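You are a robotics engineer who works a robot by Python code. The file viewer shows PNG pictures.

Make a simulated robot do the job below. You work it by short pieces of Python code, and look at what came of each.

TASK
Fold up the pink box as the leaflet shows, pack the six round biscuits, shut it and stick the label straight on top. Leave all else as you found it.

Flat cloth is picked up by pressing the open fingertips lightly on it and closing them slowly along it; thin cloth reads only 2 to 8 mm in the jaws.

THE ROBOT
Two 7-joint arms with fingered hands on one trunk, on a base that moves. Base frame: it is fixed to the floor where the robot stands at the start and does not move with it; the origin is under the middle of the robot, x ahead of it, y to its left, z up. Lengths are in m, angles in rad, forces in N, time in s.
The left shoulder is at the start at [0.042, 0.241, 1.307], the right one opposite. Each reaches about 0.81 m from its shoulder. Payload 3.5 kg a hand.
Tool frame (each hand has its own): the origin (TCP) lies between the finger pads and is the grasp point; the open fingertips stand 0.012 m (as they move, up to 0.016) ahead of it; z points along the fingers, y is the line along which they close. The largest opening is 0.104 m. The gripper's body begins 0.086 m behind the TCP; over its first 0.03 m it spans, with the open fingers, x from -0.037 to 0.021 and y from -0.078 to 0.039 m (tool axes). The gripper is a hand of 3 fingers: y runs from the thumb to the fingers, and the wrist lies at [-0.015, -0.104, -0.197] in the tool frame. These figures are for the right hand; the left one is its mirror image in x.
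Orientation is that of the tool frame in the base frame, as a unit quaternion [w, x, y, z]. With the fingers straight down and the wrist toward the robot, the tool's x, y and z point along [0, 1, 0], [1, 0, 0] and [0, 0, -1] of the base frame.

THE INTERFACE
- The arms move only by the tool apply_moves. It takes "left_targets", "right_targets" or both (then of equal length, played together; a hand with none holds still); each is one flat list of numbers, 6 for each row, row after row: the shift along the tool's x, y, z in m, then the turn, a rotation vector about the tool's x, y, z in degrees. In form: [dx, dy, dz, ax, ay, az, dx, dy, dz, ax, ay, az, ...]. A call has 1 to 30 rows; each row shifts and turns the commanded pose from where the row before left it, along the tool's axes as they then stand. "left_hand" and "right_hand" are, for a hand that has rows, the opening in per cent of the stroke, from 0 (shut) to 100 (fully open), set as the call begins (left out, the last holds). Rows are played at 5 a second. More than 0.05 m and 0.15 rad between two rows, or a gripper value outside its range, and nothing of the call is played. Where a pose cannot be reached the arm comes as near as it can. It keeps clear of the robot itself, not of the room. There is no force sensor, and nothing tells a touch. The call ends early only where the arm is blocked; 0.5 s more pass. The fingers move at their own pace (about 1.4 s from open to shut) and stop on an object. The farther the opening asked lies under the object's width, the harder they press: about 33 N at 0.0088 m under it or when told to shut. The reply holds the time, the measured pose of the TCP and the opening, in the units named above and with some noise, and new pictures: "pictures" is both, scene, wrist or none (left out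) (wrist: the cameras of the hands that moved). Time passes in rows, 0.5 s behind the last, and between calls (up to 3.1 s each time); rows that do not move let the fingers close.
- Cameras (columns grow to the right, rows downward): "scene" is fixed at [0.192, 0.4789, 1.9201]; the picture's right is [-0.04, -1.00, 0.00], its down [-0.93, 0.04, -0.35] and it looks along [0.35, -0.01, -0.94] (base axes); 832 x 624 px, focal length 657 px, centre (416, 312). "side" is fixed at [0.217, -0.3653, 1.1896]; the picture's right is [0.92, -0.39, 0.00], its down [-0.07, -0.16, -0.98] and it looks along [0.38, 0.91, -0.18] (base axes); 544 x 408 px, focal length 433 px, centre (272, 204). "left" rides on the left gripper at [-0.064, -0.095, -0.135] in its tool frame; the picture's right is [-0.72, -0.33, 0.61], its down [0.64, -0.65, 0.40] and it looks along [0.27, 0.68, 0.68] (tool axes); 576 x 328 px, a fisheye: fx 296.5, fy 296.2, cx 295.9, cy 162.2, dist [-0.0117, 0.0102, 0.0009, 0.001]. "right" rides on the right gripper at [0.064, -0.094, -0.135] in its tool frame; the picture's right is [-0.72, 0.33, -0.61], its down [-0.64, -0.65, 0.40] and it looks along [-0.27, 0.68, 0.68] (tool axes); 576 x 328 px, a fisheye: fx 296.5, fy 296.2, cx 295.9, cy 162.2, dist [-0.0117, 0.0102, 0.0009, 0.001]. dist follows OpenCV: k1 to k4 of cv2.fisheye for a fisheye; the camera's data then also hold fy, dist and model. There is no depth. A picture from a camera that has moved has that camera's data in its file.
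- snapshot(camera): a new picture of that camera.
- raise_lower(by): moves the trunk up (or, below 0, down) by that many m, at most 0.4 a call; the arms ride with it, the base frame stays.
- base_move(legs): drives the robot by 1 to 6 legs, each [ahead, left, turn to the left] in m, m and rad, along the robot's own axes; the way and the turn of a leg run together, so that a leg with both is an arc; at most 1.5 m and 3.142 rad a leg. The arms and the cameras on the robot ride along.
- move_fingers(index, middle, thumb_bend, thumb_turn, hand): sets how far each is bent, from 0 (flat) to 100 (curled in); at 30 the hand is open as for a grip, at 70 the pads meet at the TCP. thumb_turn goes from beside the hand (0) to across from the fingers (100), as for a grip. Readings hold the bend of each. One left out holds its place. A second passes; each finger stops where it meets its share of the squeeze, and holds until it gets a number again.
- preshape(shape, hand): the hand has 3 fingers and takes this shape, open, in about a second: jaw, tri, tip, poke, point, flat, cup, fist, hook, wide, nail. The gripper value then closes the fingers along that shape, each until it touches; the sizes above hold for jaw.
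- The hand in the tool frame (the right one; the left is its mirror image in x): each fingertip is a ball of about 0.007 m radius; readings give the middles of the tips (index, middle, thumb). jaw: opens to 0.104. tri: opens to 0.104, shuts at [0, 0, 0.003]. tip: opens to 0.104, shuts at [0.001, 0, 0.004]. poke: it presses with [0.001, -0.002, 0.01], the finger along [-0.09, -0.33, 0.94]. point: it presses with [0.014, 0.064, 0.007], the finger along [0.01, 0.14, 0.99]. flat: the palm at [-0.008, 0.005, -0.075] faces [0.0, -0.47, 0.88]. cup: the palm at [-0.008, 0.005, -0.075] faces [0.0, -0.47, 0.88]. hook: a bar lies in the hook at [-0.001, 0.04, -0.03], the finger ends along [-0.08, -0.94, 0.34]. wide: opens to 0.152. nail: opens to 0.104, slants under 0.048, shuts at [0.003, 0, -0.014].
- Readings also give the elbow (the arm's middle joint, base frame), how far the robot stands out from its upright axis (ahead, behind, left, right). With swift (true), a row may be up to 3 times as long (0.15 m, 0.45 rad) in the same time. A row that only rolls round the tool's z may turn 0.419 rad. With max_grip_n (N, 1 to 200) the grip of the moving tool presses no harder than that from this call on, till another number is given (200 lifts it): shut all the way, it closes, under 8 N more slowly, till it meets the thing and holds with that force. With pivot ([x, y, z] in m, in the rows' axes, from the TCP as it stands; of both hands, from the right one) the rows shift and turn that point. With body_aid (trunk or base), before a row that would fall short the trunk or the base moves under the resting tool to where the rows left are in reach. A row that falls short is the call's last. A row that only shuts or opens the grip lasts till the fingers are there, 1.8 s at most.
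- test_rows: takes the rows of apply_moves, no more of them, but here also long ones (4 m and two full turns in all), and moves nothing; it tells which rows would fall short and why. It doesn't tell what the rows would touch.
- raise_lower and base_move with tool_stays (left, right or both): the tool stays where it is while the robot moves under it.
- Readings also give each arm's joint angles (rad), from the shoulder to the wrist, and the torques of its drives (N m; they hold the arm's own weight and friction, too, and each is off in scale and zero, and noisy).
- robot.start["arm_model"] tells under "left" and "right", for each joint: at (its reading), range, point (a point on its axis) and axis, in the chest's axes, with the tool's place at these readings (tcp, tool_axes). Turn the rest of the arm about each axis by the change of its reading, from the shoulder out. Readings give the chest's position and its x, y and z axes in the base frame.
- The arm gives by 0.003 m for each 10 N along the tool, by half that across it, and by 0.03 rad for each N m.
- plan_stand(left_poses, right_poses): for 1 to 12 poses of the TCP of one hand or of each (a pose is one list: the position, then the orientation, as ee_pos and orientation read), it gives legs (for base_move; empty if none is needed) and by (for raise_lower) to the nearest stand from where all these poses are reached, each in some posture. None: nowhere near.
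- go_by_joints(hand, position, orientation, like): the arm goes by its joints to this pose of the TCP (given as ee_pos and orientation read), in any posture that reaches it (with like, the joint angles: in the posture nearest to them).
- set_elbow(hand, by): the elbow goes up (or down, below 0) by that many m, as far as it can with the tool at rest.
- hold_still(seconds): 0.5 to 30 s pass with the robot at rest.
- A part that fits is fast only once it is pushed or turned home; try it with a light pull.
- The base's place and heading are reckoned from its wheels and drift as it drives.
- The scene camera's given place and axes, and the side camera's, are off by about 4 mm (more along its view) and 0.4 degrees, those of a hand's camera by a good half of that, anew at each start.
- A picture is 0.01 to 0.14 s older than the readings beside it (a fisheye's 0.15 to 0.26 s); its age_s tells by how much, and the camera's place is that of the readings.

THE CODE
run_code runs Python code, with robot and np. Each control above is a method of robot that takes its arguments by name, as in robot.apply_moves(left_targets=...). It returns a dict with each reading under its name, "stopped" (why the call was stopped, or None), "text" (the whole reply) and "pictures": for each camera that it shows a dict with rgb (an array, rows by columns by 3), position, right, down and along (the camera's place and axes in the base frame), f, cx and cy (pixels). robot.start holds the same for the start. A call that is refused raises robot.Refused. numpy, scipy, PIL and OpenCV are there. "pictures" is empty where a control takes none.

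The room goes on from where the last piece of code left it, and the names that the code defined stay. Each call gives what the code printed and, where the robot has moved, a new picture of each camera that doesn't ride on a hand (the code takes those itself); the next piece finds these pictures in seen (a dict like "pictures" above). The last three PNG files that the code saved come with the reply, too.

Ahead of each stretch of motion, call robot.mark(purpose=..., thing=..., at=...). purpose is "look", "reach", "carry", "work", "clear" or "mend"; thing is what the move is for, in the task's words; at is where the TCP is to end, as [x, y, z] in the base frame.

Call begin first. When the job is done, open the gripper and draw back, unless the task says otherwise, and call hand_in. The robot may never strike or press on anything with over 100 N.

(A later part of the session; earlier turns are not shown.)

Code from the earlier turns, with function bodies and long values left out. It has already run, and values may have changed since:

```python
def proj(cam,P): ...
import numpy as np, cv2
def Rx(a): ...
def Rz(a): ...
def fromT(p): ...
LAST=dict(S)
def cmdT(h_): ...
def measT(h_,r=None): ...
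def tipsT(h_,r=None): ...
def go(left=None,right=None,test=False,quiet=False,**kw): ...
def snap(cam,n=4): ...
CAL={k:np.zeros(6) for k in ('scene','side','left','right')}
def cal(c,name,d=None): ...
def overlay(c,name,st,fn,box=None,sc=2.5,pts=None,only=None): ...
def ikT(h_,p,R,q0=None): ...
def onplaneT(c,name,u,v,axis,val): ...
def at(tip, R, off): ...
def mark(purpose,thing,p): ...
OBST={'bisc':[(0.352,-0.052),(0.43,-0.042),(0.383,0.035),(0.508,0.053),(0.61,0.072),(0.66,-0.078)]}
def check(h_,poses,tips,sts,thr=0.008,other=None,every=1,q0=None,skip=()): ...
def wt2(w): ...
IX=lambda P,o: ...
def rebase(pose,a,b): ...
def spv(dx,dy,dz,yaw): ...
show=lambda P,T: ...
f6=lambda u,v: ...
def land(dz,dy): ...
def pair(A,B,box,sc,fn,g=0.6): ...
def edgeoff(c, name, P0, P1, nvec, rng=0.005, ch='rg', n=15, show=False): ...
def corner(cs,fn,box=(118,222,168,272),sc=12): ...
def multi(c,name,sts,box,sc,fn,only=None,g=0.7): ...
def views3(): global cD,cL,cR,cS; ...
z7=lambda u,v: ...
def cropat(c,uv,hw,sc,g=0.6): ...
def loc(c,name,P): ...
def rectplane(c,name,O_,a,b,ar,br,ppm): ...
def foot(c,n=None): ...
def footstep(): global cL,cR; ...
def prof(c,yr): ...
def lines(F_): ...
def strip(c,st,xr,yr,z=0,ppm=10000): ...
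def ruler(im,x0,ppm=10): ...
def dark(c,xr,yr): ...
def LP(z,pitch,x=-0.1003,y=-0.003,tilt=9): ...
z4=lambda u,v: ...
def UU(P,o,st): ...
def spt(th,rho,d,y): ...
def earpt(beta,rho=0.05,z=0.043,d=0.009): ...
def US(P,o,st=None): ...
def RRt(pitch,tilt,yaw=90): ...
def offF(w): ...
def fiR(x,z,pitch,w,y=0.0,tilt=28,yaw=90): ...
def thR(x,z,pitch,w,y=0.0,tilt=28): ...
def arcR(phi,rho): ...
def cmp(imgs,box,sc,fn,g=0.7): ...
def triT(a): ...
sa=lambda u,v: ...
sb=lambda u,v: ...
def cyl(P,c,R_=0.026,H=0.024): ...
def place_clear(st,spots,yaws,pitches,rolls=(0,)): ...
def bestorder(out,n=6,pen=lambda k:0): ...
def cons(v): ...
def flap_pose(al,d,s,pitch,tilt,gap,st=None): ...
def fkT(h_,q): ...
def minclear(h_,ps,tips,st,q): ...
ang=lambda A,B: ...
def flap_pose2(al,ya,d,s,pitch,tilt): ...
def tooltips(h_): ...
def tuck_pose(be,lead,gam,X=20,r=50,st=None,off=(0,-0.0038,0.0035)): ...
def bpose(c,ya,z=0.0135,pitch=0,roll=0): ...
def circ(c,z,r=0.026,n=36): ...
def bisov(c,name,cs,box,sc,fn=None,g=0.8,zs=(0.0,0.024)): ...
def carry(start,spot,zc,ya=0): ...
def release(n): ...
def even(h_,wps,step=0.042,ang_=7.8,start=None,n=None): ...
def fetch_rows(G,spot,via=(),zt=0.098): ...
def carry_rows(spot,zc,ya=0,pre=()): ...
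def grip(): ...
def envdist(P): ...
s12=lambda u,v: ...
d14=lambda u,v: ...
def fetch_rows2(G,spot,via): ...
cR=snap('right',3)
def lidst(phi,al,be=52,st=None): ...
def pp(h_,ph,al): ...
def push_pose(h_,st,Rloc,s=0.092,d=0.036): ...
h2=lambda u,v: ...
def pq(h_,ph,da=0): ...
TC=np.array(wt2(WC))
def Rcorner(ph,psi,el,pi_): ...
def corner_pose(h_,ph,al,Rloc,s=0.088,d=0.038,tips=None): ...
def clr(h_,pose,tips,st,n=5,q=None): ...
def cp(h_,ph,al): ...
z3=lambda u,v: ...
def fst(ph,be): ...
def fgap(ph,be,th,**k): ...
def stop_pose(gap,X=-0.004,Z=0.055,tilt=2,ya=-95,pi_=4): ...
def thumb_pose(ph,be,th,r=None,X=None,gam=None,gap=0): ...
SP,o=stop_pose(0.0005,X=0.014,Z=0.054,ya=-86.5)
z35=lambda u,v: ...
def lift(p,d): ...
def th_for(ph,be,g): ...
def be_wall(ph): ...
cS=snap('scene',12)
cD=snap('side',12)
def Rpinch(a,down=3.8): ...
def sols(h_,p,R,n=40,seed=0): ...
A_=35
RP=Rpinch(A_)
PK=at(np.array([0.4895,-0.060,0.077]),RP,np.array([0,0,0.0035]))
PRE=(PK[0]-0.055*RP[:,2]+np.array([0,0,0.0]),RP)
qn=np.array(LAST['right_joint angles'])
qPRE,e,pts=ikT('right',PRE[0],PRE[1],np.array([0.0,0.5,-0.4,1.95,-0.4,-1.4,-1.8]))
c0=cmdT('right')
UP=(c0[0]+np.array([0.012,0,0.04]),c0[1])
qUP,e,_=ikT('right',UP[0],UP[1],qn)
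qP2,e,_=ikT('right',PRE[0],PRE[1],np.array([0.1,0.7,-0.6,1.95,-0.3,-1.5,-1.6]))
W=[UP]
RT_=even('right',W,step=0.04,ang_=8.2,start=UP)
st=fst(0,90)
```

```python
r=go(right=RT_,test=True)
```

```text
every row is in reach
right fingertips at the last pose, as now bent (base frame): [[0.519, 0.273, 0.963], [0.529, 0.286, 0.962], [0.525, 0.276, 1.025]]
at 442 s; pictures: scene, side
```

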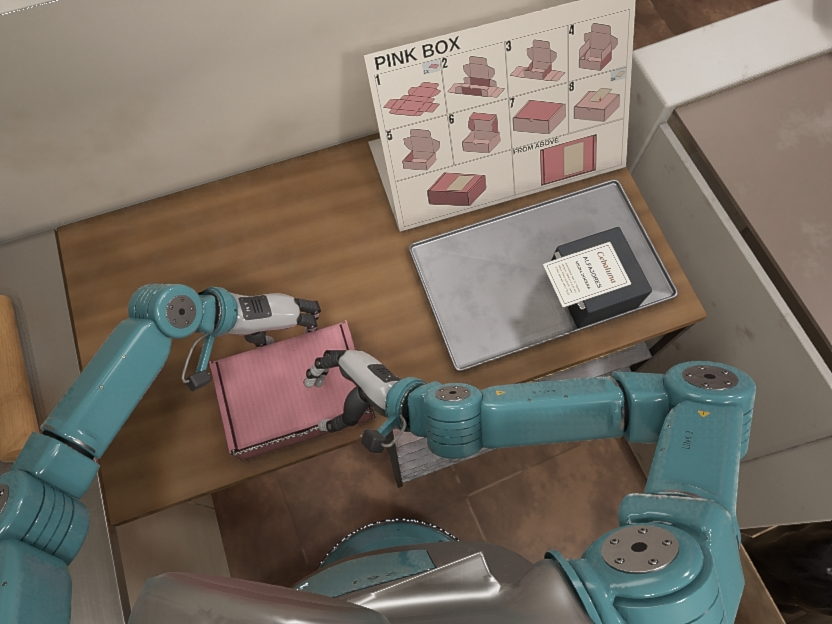

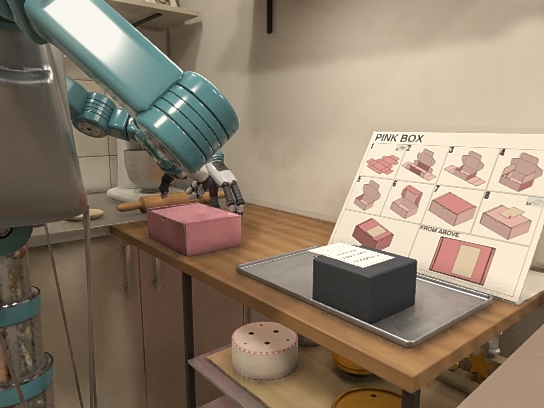

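```python
cS0=snap('scene',12);cD0=snap('side',12)
mark('reach','label',PRE[0])
go(right=RT_,right_hand=0.026/0.152*100)
cS=snap('scene',6);cD=snap('side',6);cR=snap('right',8);cR1=cR
LAB=np.array([[0.4795,-0.086,0.077],[0.5945,-0.086,0.077],[0.5945,-0.0086,0.077],[0.4795,-0.0086,0.077]])
tp=tipsT('right')
overlay(cR,'right',None,'a.png',None,2.5,pts=np.vstack([LAB,tp]))
overlay(cS,'scene',None,'b.png',(440,190,700,400),4,pts=np.vstack([LAB,tp]))
overlay(cD,'side',None,'c.png',(220,170,440,330),5,pts=np.vstack([LAB,tp]))
```

```text
right tcp [440.8 -93.4  80.8] err [-0.8  0.1 -0.1] rot [0.1 0.1 0.3] w 0.0278 wide [61.0, 60.0, 59.0, 100.0]
   tips [[446.0, -96.8, 60.0], [437.2, -82.3, 60.4], [444.4, -91.0, 101.5]] q [1.31, 0.73, -2.26, 1.98, 0.44, -1.67, -0.47] elb [489.0, -208.0, 380.0]
at 447 s; pictures: scene, side, a.png, b.png, c.png
```

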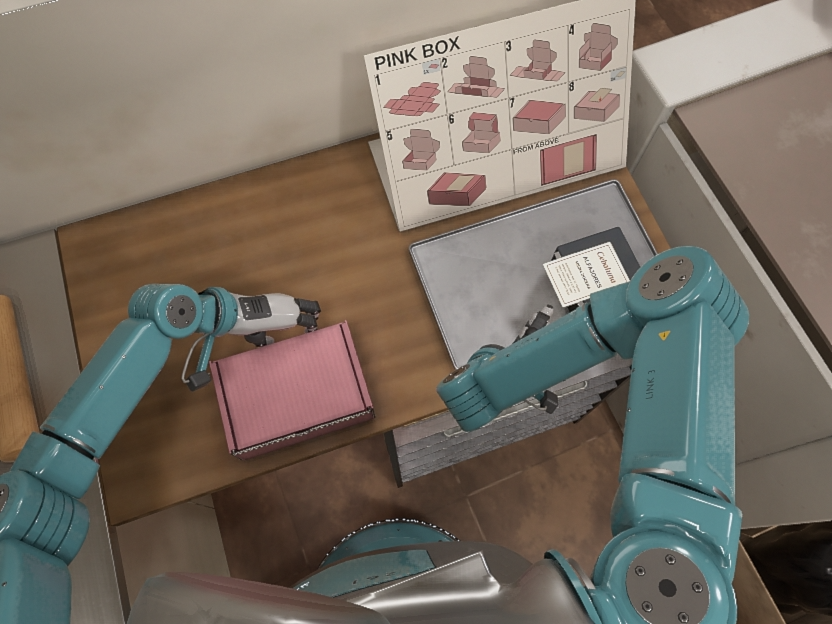

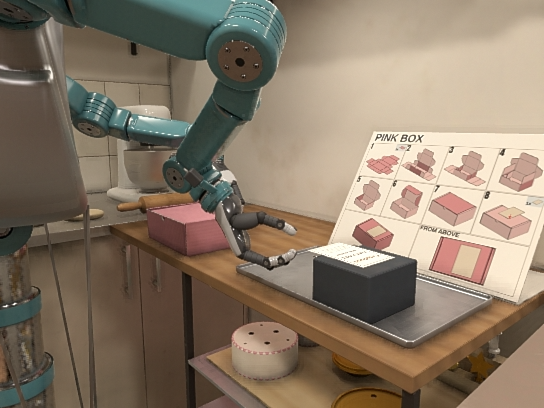

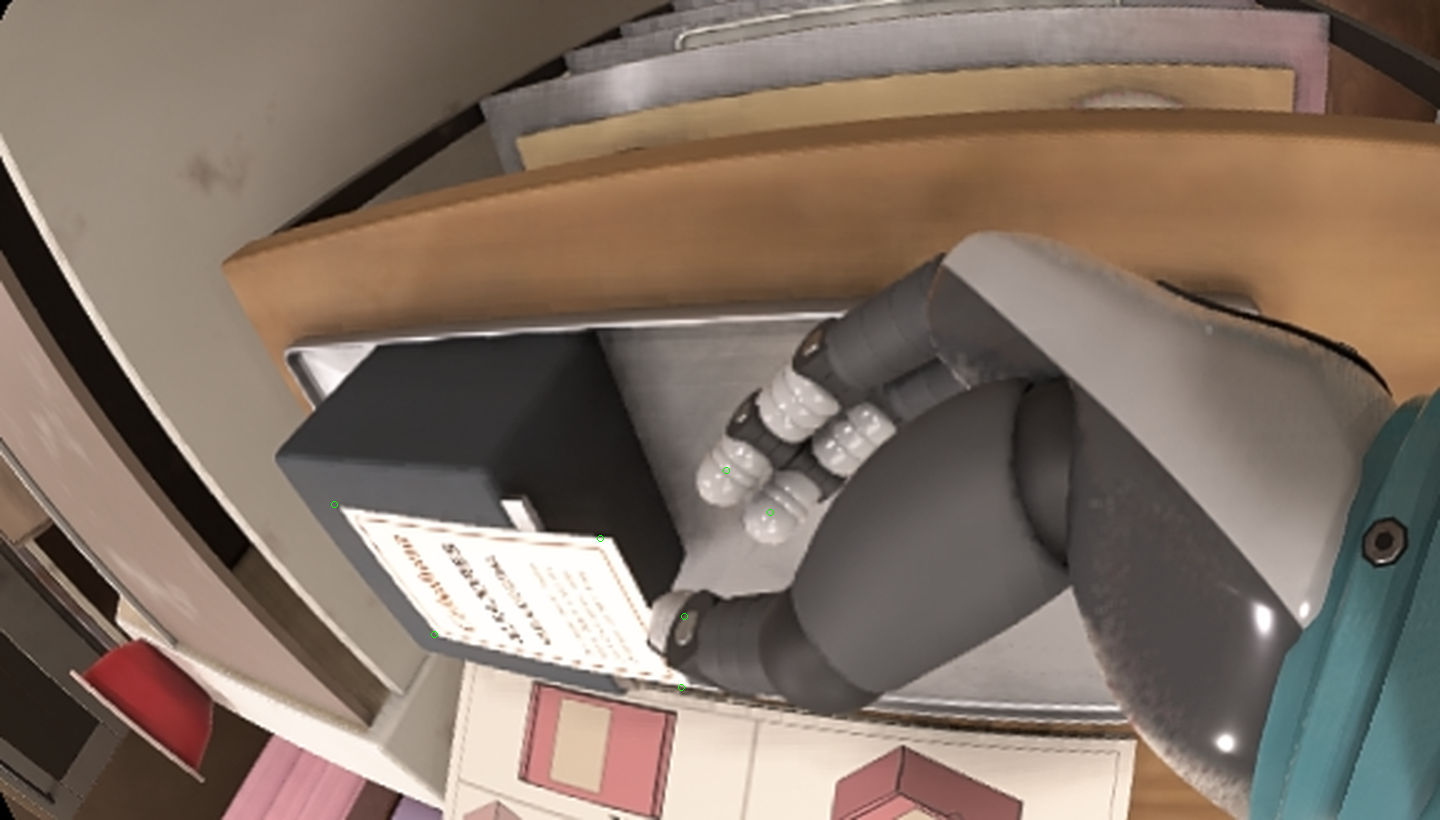

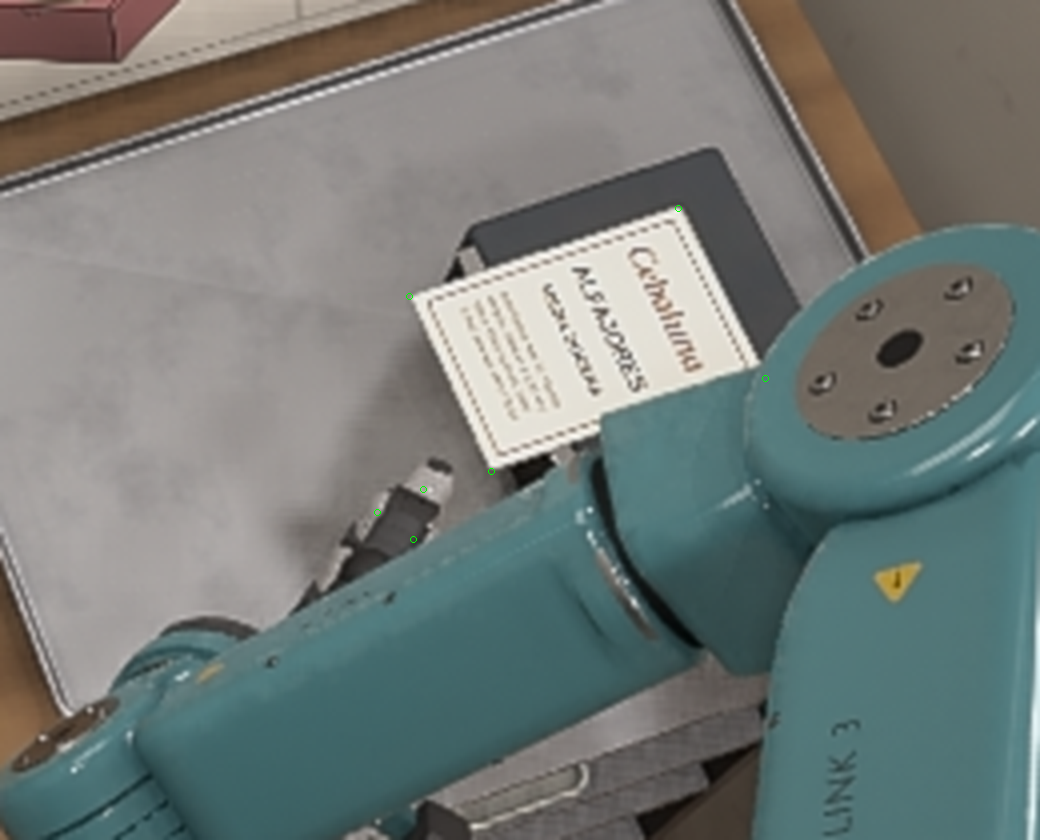

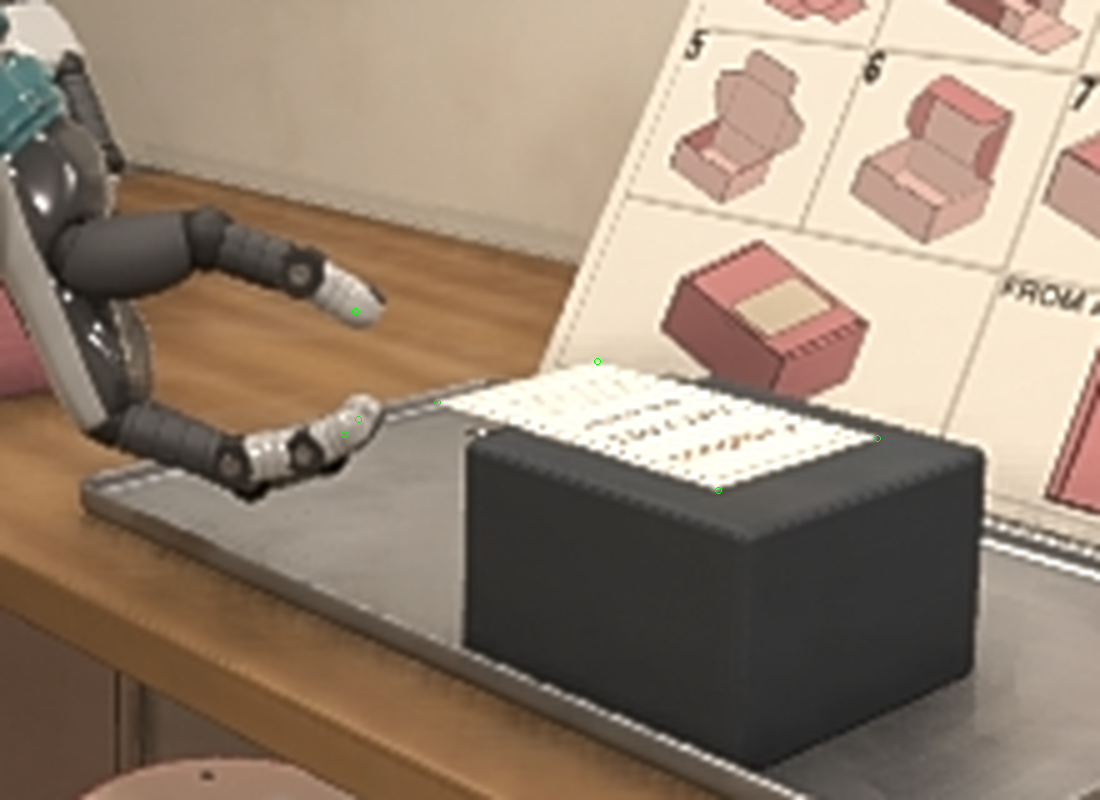

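```python
cmp([cR['rgb']],(120,170,330,290),7,'a.png',g=1.3)
cmp([cS0['rgb']],(535,230,645,330),10,'b.png',g=1.2)
print(CAL)
```

```text
{'scene': array([-0.004 ,  0.0018, -0.0005, -0.0001,  0.0008,  0.0077]), 'side': array([-0.0002, -0.0025,  0.0043, -0.0028,  0.0035, -0.0011]), 'left': array([-0.0005, -0.0008,  0.0039,  0.0016,  0.0052, -0.0036]), 'right': array([-0.0001,  0.0011,  0.0035, -0.0006,  0.0024,  0.0004])}
at 447 s; pictures: a.png, b.png
```

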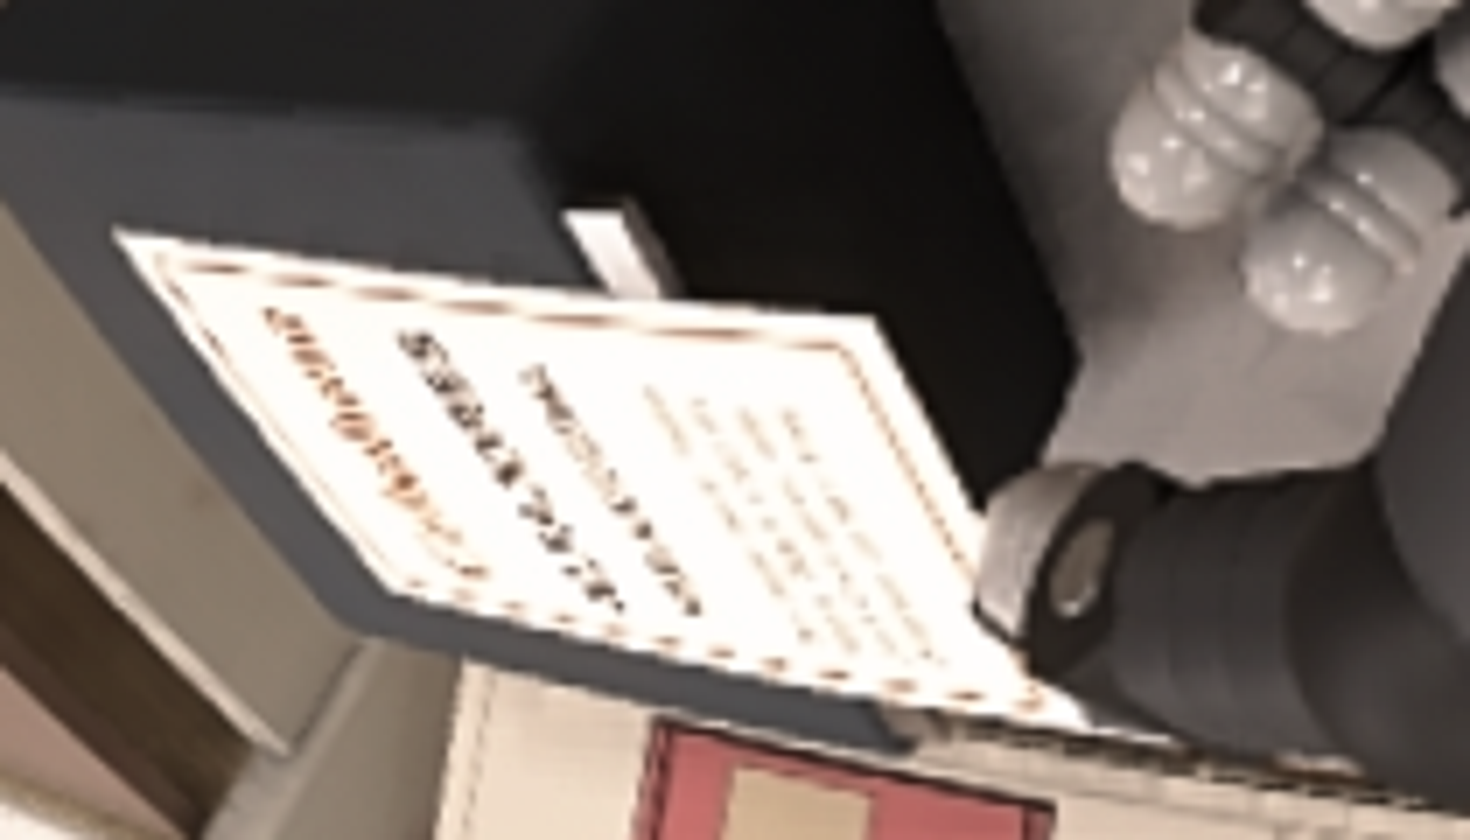

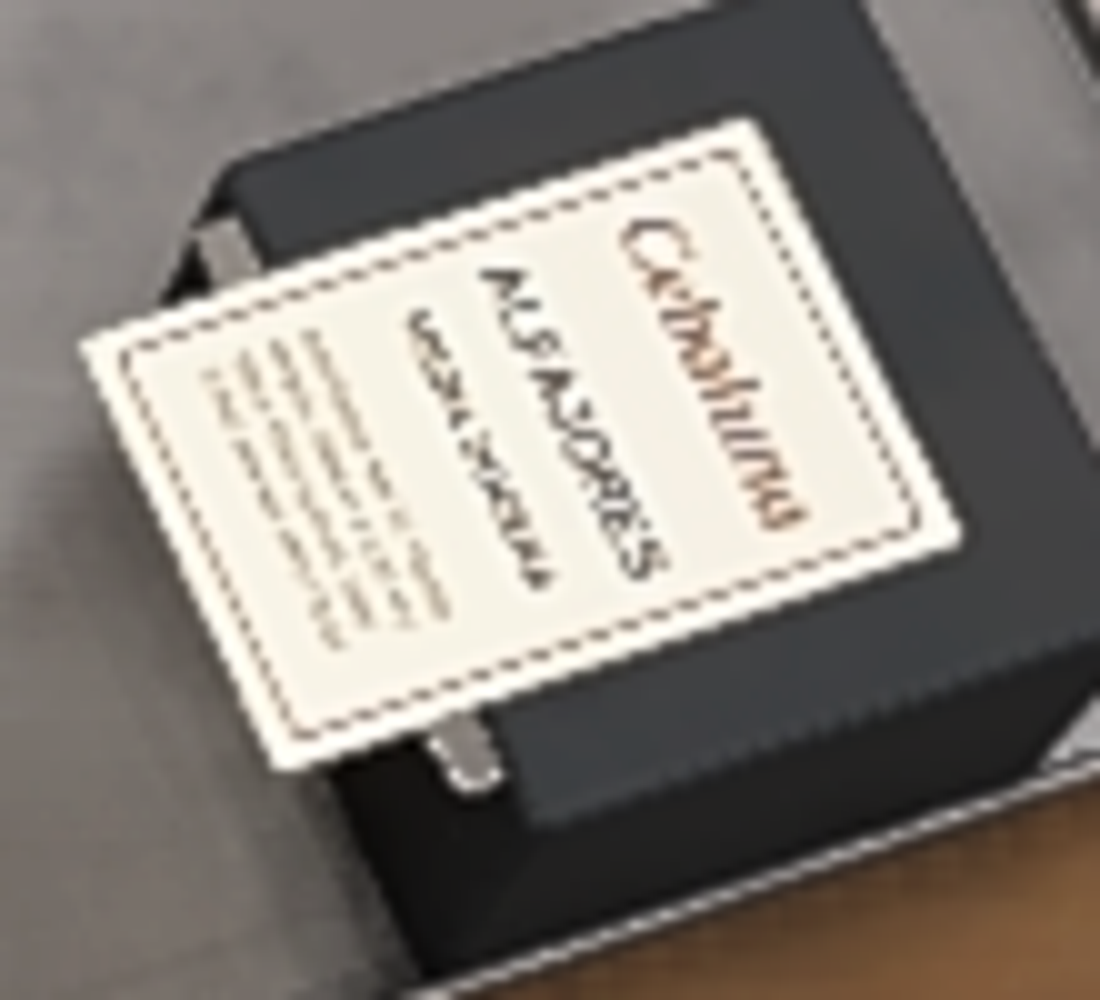

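```python
from scipy.optimize import least_squares
def px(u,v,box,sc): return np.array([u/sc+box[0]-0.5,v/sc+box[1]-0.5])
def prj(c,name,P): return proj(cal(c,name),fromT(np.atleast_2d(P)))
oR=[px(*p,(120,170),7) for p in((876,316),(110,228),(388,592),(1092,727))]
oS=[px(*p,(535,230),10) for p in((276,775),(966,543),(750,113),(76,342))]
oD=[px(*p,(290,120),5) for p in((88,653),(368,741),(527,688),(250,613))]
def labc(x,L=0.115,Wd=0.076):
    R=Rz(x[3]);return np.array(x[:3])+np.array([[0,-Wd/2,0],[L,-Wd/2,0],[L,Wd/2,0],[0,Wd/2,0]])@R.T
f=least_squares(lambda x:np.r_[(prj(cS0,'scene',labc(x,x[4],x[5]))-oS).ravel(),(prj(cD0,'side',labc(x,x[4],x[5]))-oD).ravel()],[0.48,-0.047,0.077,0,0.115,0.076]);print('S+D',f.x.round(4),f.fun.round(1))
LL,LW=f.x[4:]
f=least_squares(lambda x:(prj(cR,'right',labc(x,LL,LW))-oR).ravel(),[0.48,-0.047,0.077,0]);print('R',f.x.round(4),f.fun.round(1))
f=least_squares(lambda x:np.r_[(prj(cS0,'scene',labc(x,x[4],x[5]))-oS).ravel(),(prj(cD0,'side',labc(x,x[4],x[5]))-oD).ravel(),(prj(cR,'right',labc(x,x[4],x[5]))-oR).ravel()],[0.48,-0.047,0.077,0,0.115,0.076]);print('all',f.x.round(4),f.fun.round(1))
print('bar',triT([(cR,'right',px(622,209,(120,170),7)),(cS0,'scene',px(457,795,(535,230),10))]))
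for uv in((622,209),(562,211)): print(onplaneT(cR,'right',*px(*uv,(120,170),7),2,0.0745))
print(onplaneT(cR,'right',*oR[0],2,0.0765))
```

```text
S+D [ 0.4797 -0.0469  0.077  -0.1238  0.1151  0.0775] [ 0.2  0.2 -0.1  0.2 -0.2  0.5 -0.  -0.3  0.2 -0.2  0.2 -0.1  0.4  0.2 -0.3 -0.2]
R [ 0.4766 -0.0471  0.0764 -0.0052] [-0.7  0.   0.4 -0.9  0.7 -0.4  0.1  1.2]
all [ 0.4779 -0.046   0.0758  0.0172  0.1164  0.0772] [-1.4  0.2 -1.  -0.2 -1.1  0.4 -1.5 -0.  -0.1  0.1  0.5  0.5  0.4  0.7 -0.9  0.2 -1.3  0.5 -0.2 -0.6 -0.3 -0.8 -0.7  1. ]
bar (array([504.4, -95.9,  73.7]), [1.1, 1.1])
[ 0.5026 -0.096   0.0745]
[ 0.511  -0.0949  0.0745]
[ 0.4759 -0.0861  0.0765]
at 447 s; pictures: none, as the robot has not moved
```

```python
print(tooltips('right').round(4))
PK=(np.array([0.4870,-0.060,0.0762]),RP)
mark('reach','label',PK[0])
c0=cmdT('right')
go(right=[(c0[0]+(PK[0]-c0[0])*t,RP) for t in (0.45,0.82,1.0)])
cS=snap('scene',6);cD=snap('side',6);cR=snap('right',8);cR2=cR
LAB=labc([0.4766,-0.0471,0.0764,0],LL,LW)
tp=tipsT('right')
overlay(cR,'right',None,'a.png',(120,120,400,328),5,pts=np.vstack([LAB,tp]))
overlay(cS,'scene',None,'b.png',(490,220,650,350),6,pts=np.vstack([LAB,tp]))
overlay(cD,'side',None,'c.png',(260,200,420,310),7,pts=np.vstack([LAB,tp]))
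```

```text
[[ 0.0059  0.0206  0.0036]
 [-0.0111  0.0202  0.0048]
 [ 0.0001 -0.0209  0.0029]]
right tcp [487.6 -58.9  78. ] err [0.6 1.1 1.8] rot [0.1 0.1 0.3] w 0.0278 wide [61.0, 60.0, 59.0, 100.0]
   tips [[492.8, -62.4, 57.2], [483.9, -47.8, 57.6], [491.1, -56.5, 98.7]] q [1.26, 0.85, -2.15, 1.86, 0.37, -1.52, -0.65] elb [515.0, -233.0, 384.0]
at 448 s; pictures: scene, side, a.png, b.png, c.png
```

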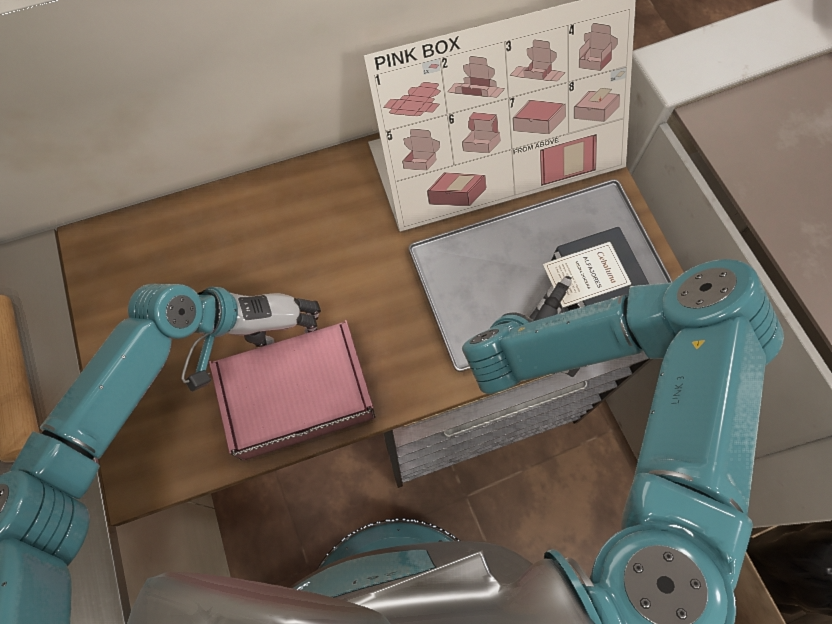

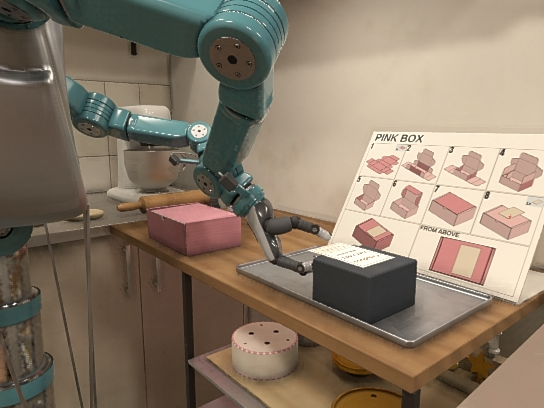

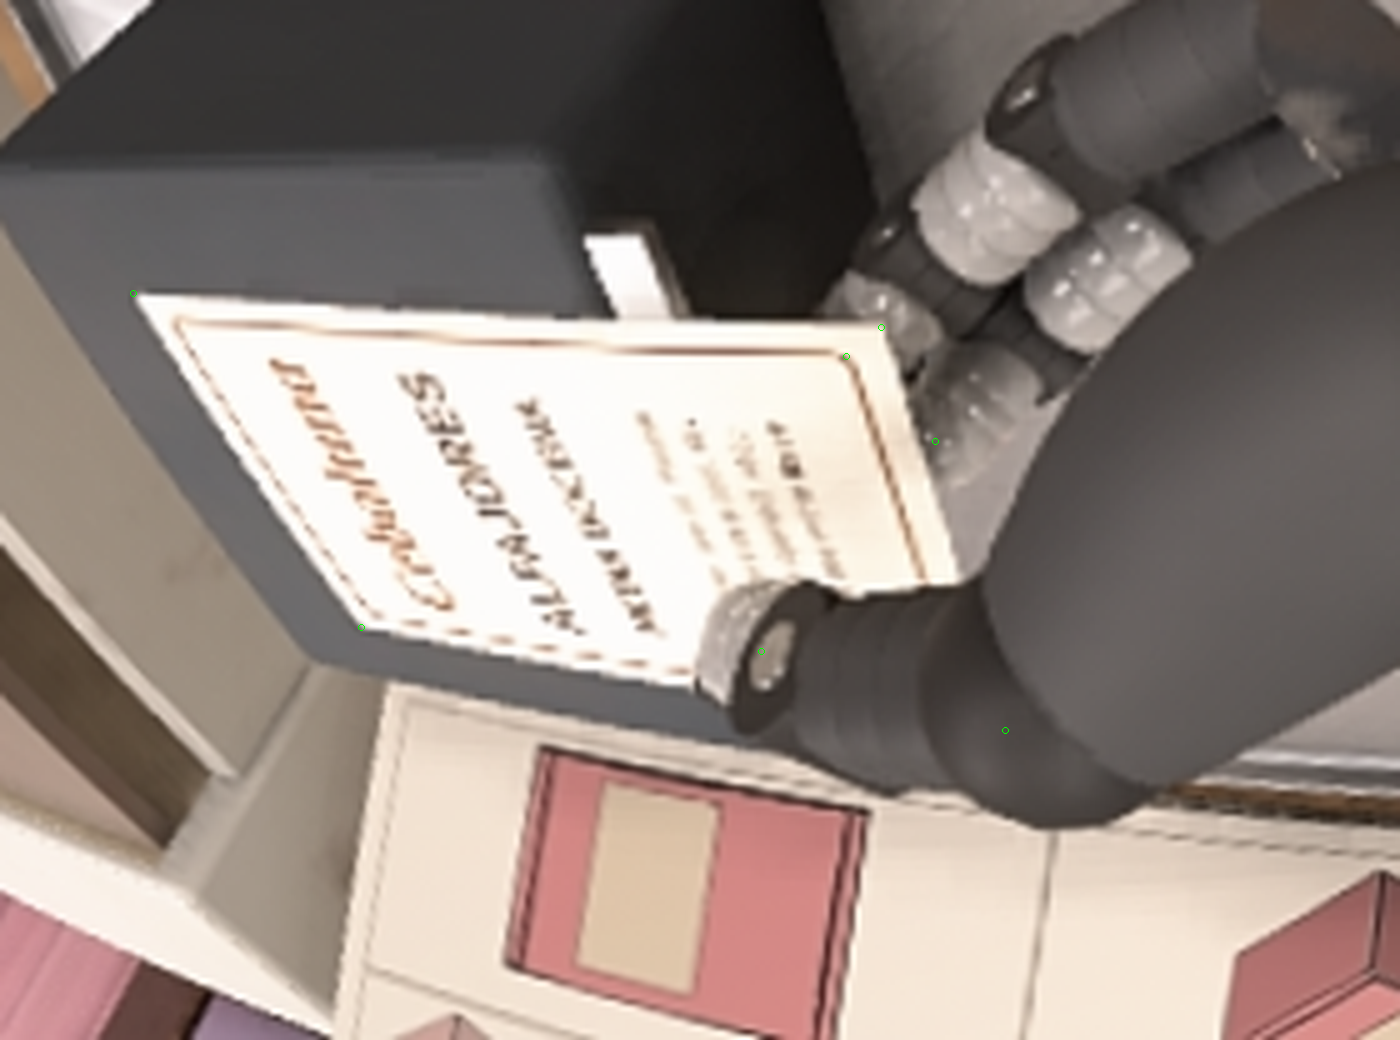

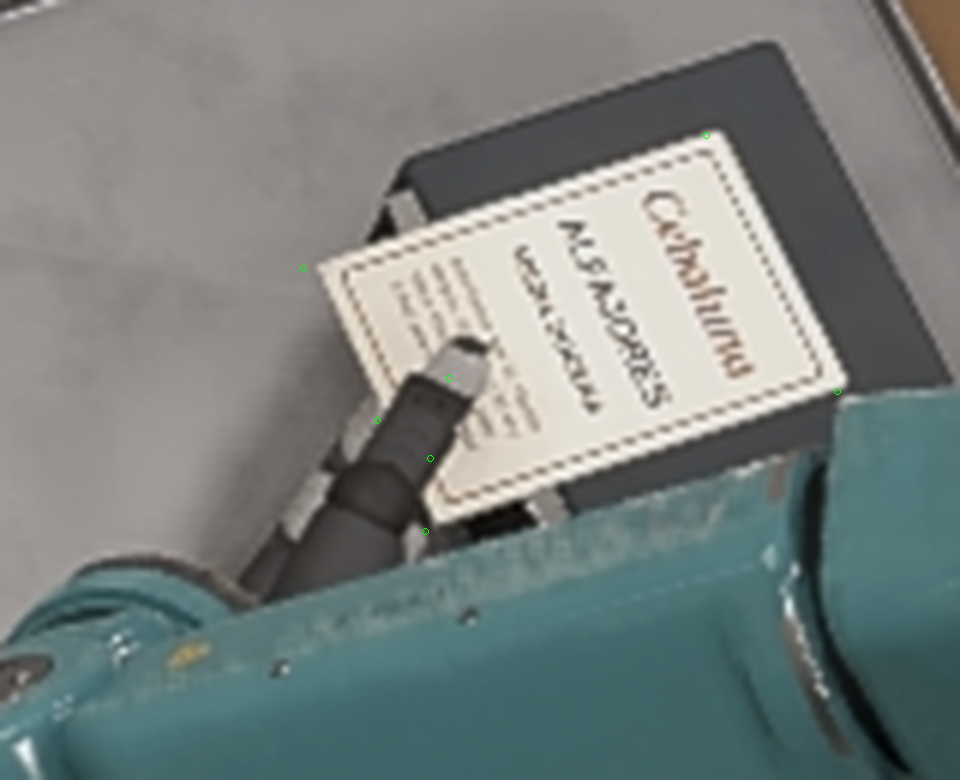

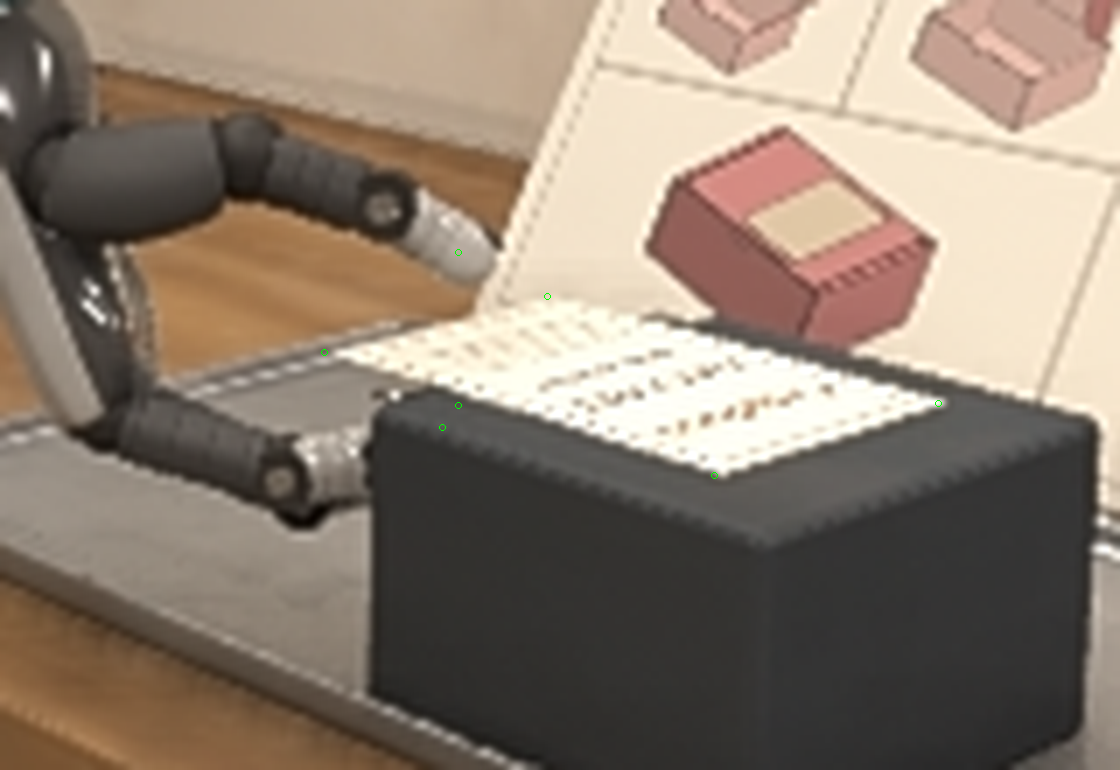

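```python
PK2=(PK[0]+np.array([-0.0005,0,-0.0015]),RP)
mark('work','label: pinch its free end',PK2[0])
go(right=[PK2,PK2,PK2],right_hand=0,max_grip_n=15)
print(tooltips('right').round(4))
cS=snap('scene',6);cD=snap('side',6);cR=snap('right',8)
tp=tipsT('right')
overlay(cR,'right',None,'a.png',(120,120,400,328),5,pts=np.vstack([LAB,tp]))
overlay(cS,'scene',None,'b.png',(490,220,650,350),6,pts=np.vstack([LAB,tp]))
overlay(cD,'side',None,'c.png',(260,200,420,310),7,pts=np.vstack([LAB,tp]))
```

```text
right tcp [488.1 -58.5  75.7] err [1.6 1.5 1. ] rot [0.1 0.1 0.3] w 0.0087 wide [68.0, 70.0, 65.0, 100.0]
   tips [[493.7, -61.6, 65.2], [484.4, -47.0, 68.0], [492.0, -57.5, 89.5]] q [1.26, 0.84, -2.15, 1.85, 0.37, -1.52, -0.65] elb [513.0, -235.0, 381.0]
[[ 0.0058  0.0103  0.0035]
 [-0.0115  0.0075  0.0042]
 [ 0.0014 -0.014   0.0029]]
at 449 s; pictures: scene, side, a.png, b.png, c.png
```

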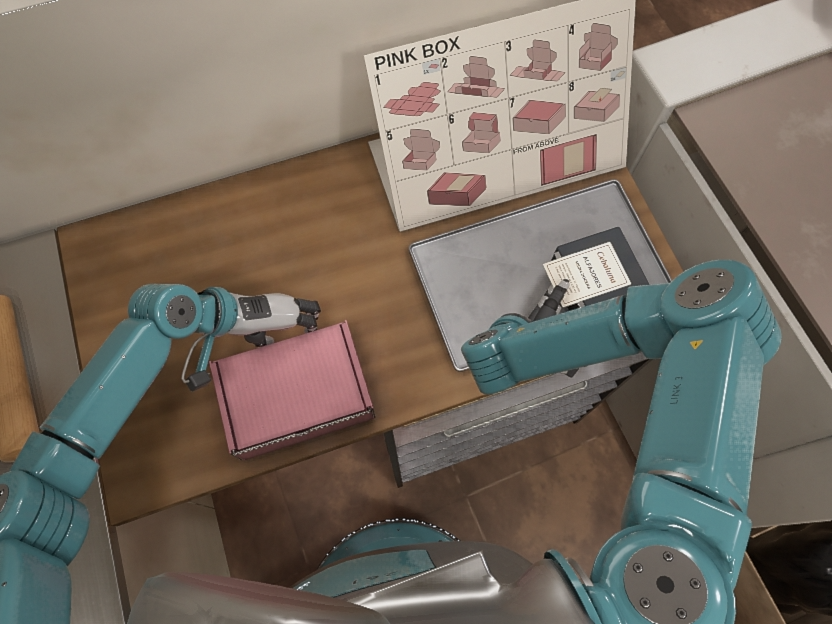

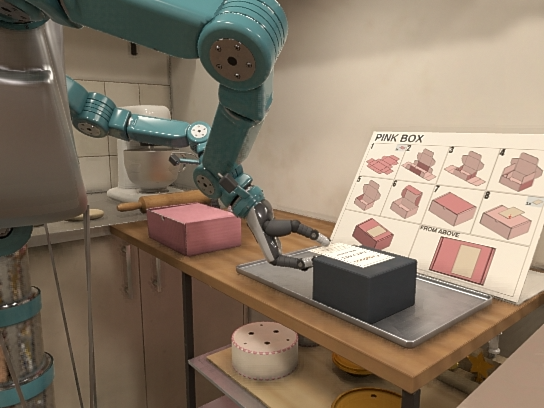

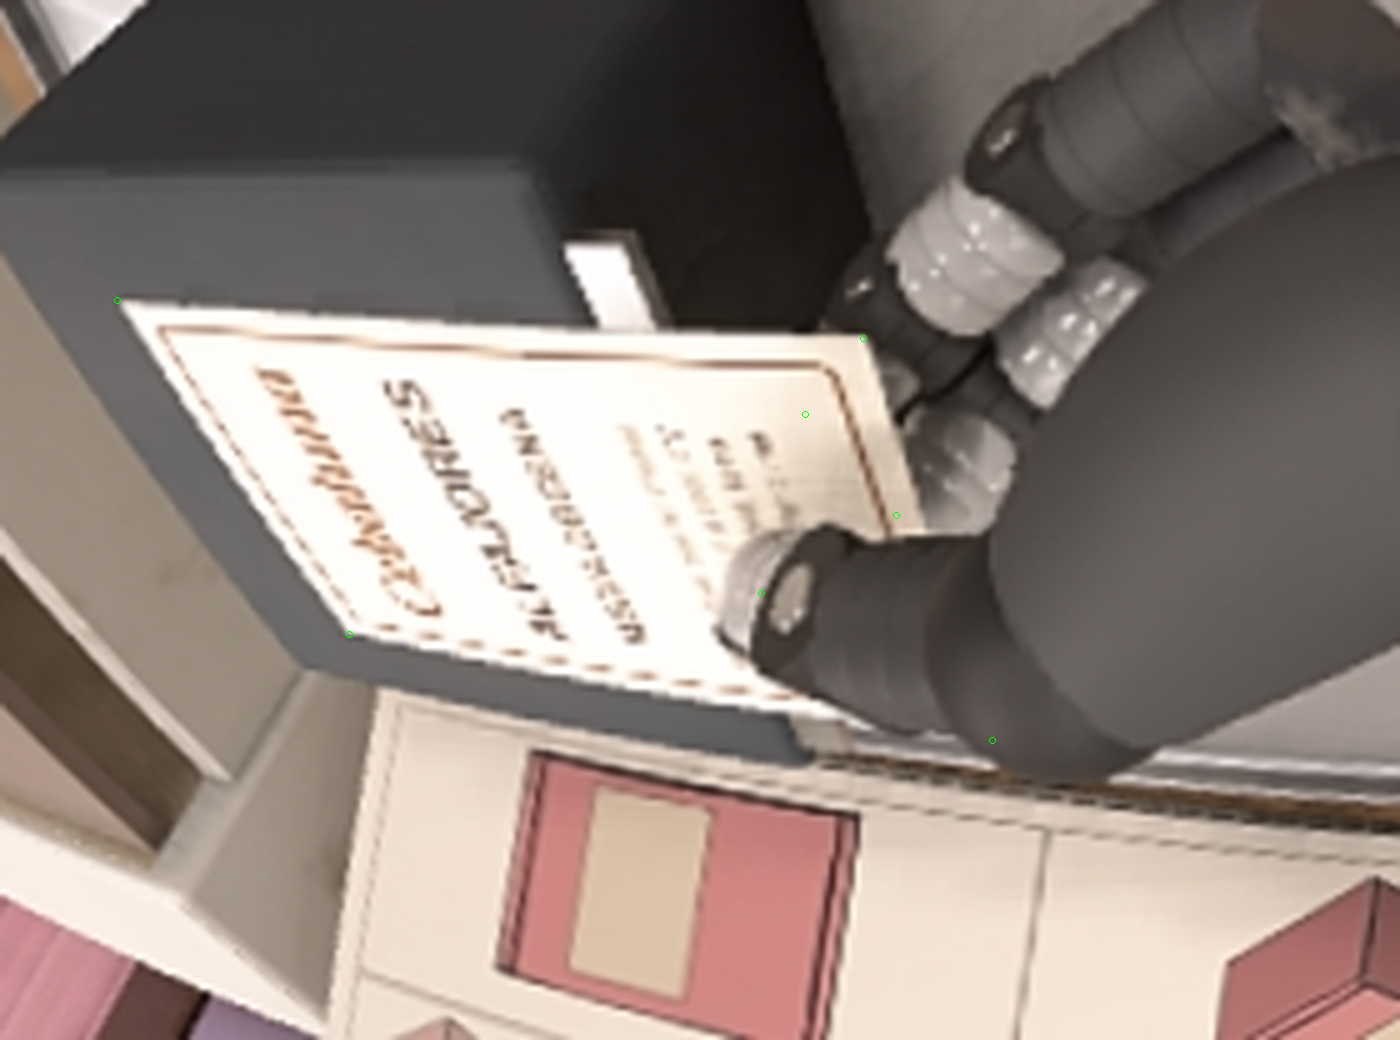

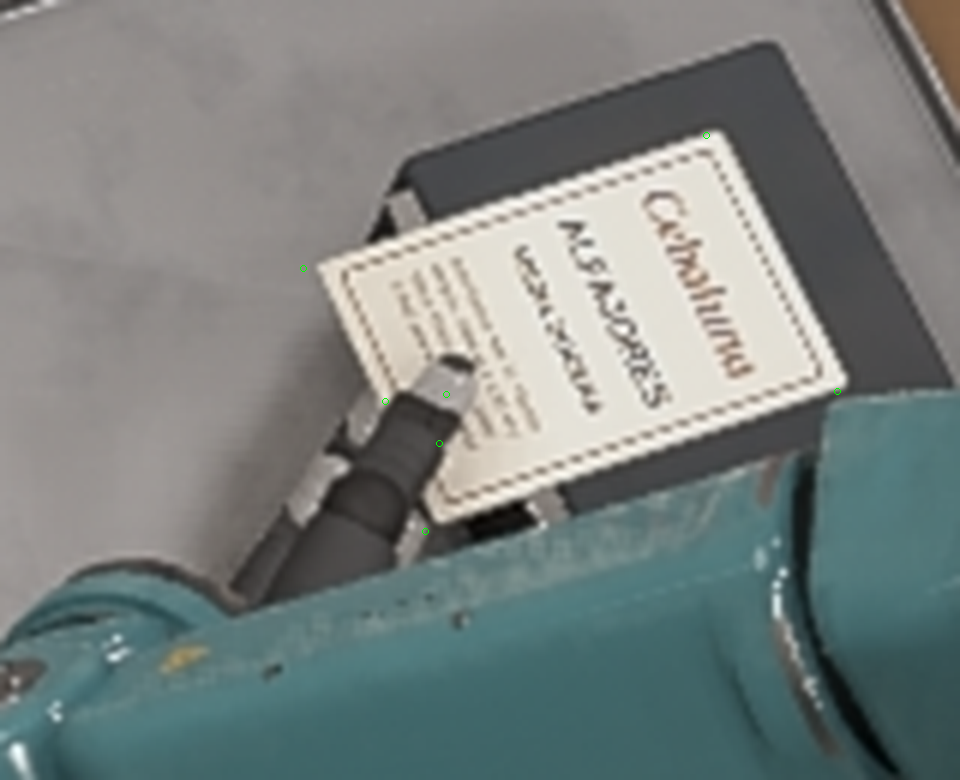

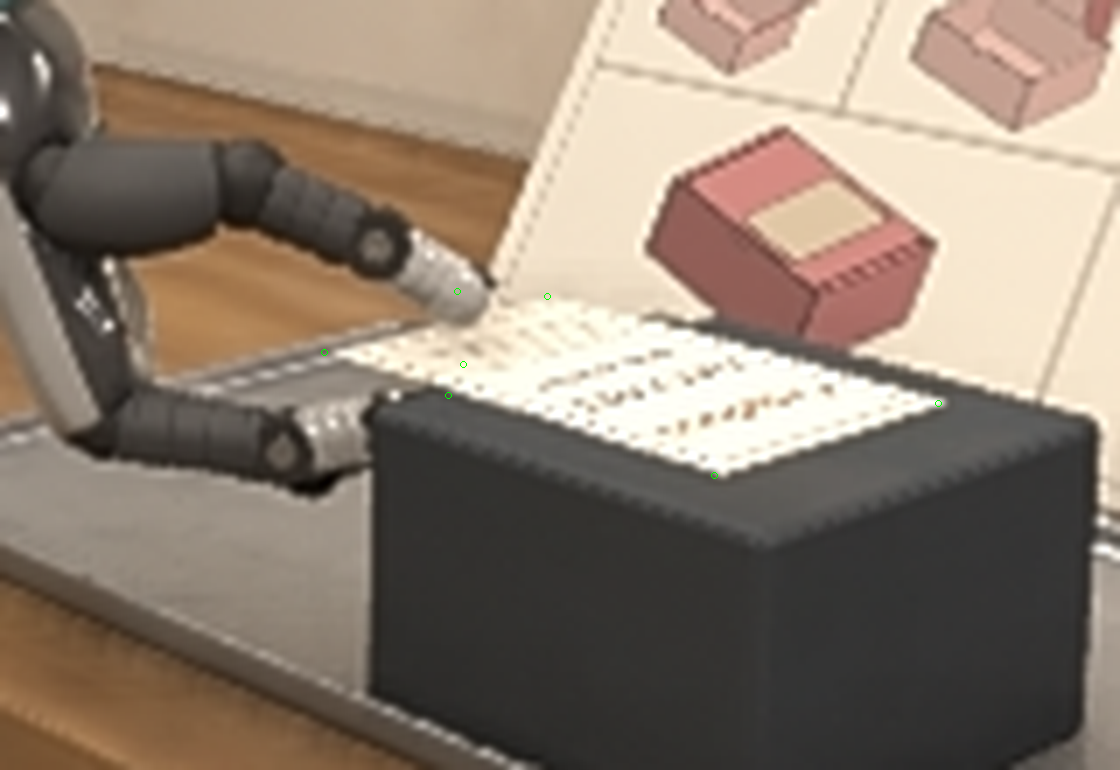

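```python
r=robot.snapshot(camera='right')
print(r['text'][:1500])
```

```text
taken
at 449 s; pictures: none, as the robot has not moved
```

```python
print(r.keys())
cD1=snap('side',6);cR1b=snap('right',8)
cmp([cD['rgb'],cD1['rgb']],(280,210,370,280),8,'a.png')
cmp([cR['rgb'],cR1b['rgb']],(220,150,360,290),5,'b.png')
```

```text
dict_keys(['stopped', 'text', 'taken', 'pictures'])
at 449 s; pictures: a.png, b.png
```

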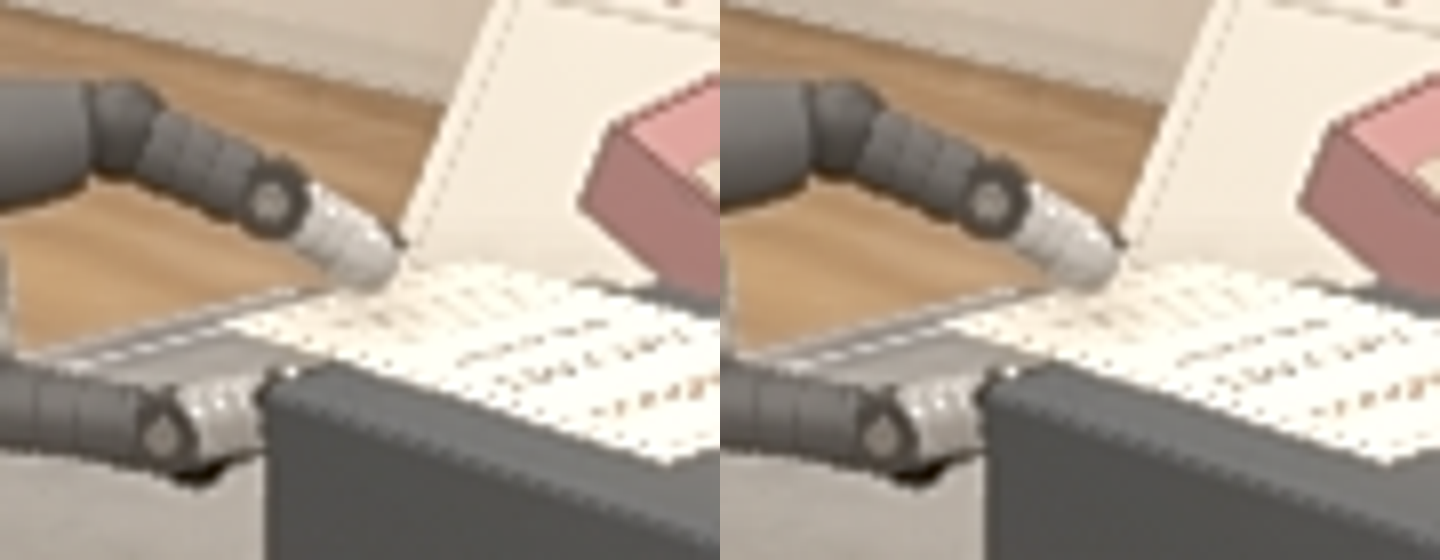

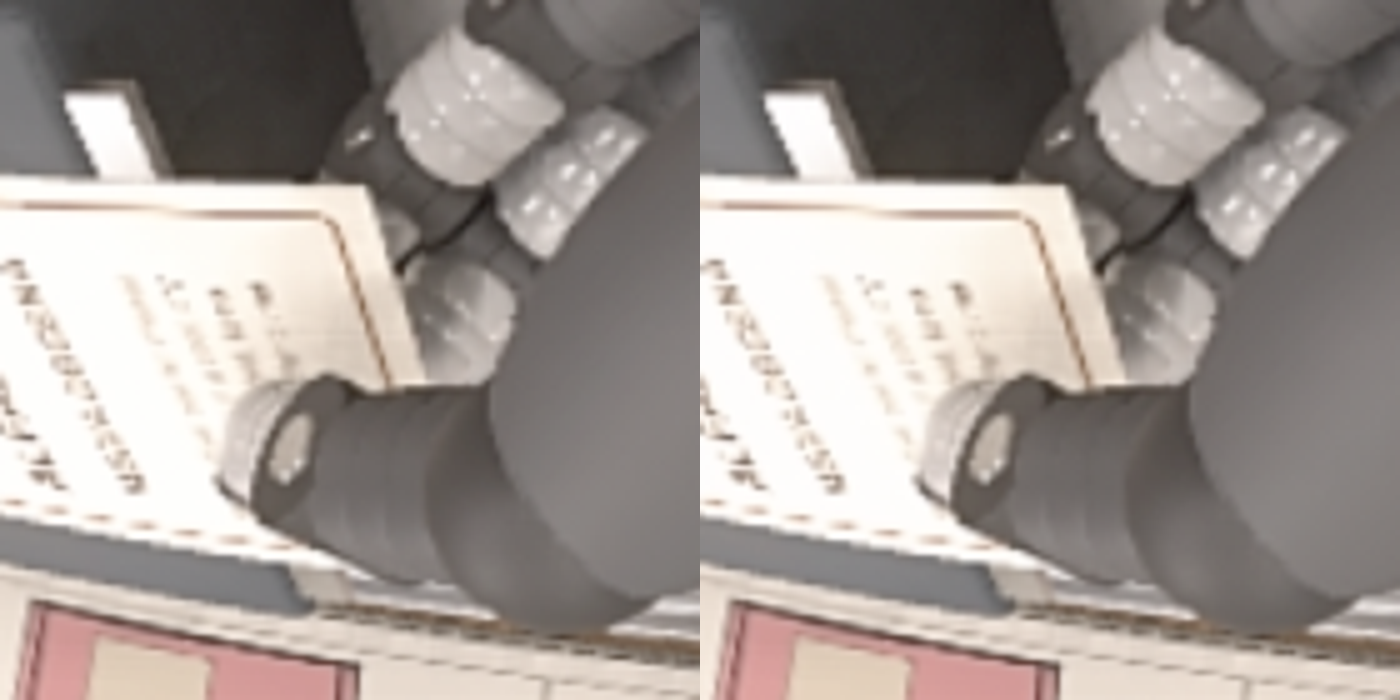

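```python
go(right=[PK2,PK2])
print(tooltips('right').round(4))
cD1=snap('side',6);cR1b=snap('right',8)
cmp([cD['rgb'],cD1['rgb']],(280,210,370,280),8,'a.png')
cmp([cR['rgb'],cR1b['rgb']],(220,150,360,290),5,'b.png')
```

```text
right tcp [487.8 -59.   77. ] err [1.3 1.  2.3] rot [0.1 0.1 0.1] w 0.0001 wide [71.0, 71.0, 68.0, 100.0]
   tips [[493.9, -61.3, 75.4], [484.9, -47.9, 74.7], [490.0, -57.5, 84.7]] q [1.26, 0.84, -2.15, 1.85, 0.37, -1.52, -0.65] elb [515.0, -237.0, 380.0]
[[ 0.0054  0.0013  0.0037]
 [-0.0107  0.0021  0.0041]
 [ 0.     -0.0079  0.0021]]
at 450 s; pictures: scene, side, a.png, b.png
```

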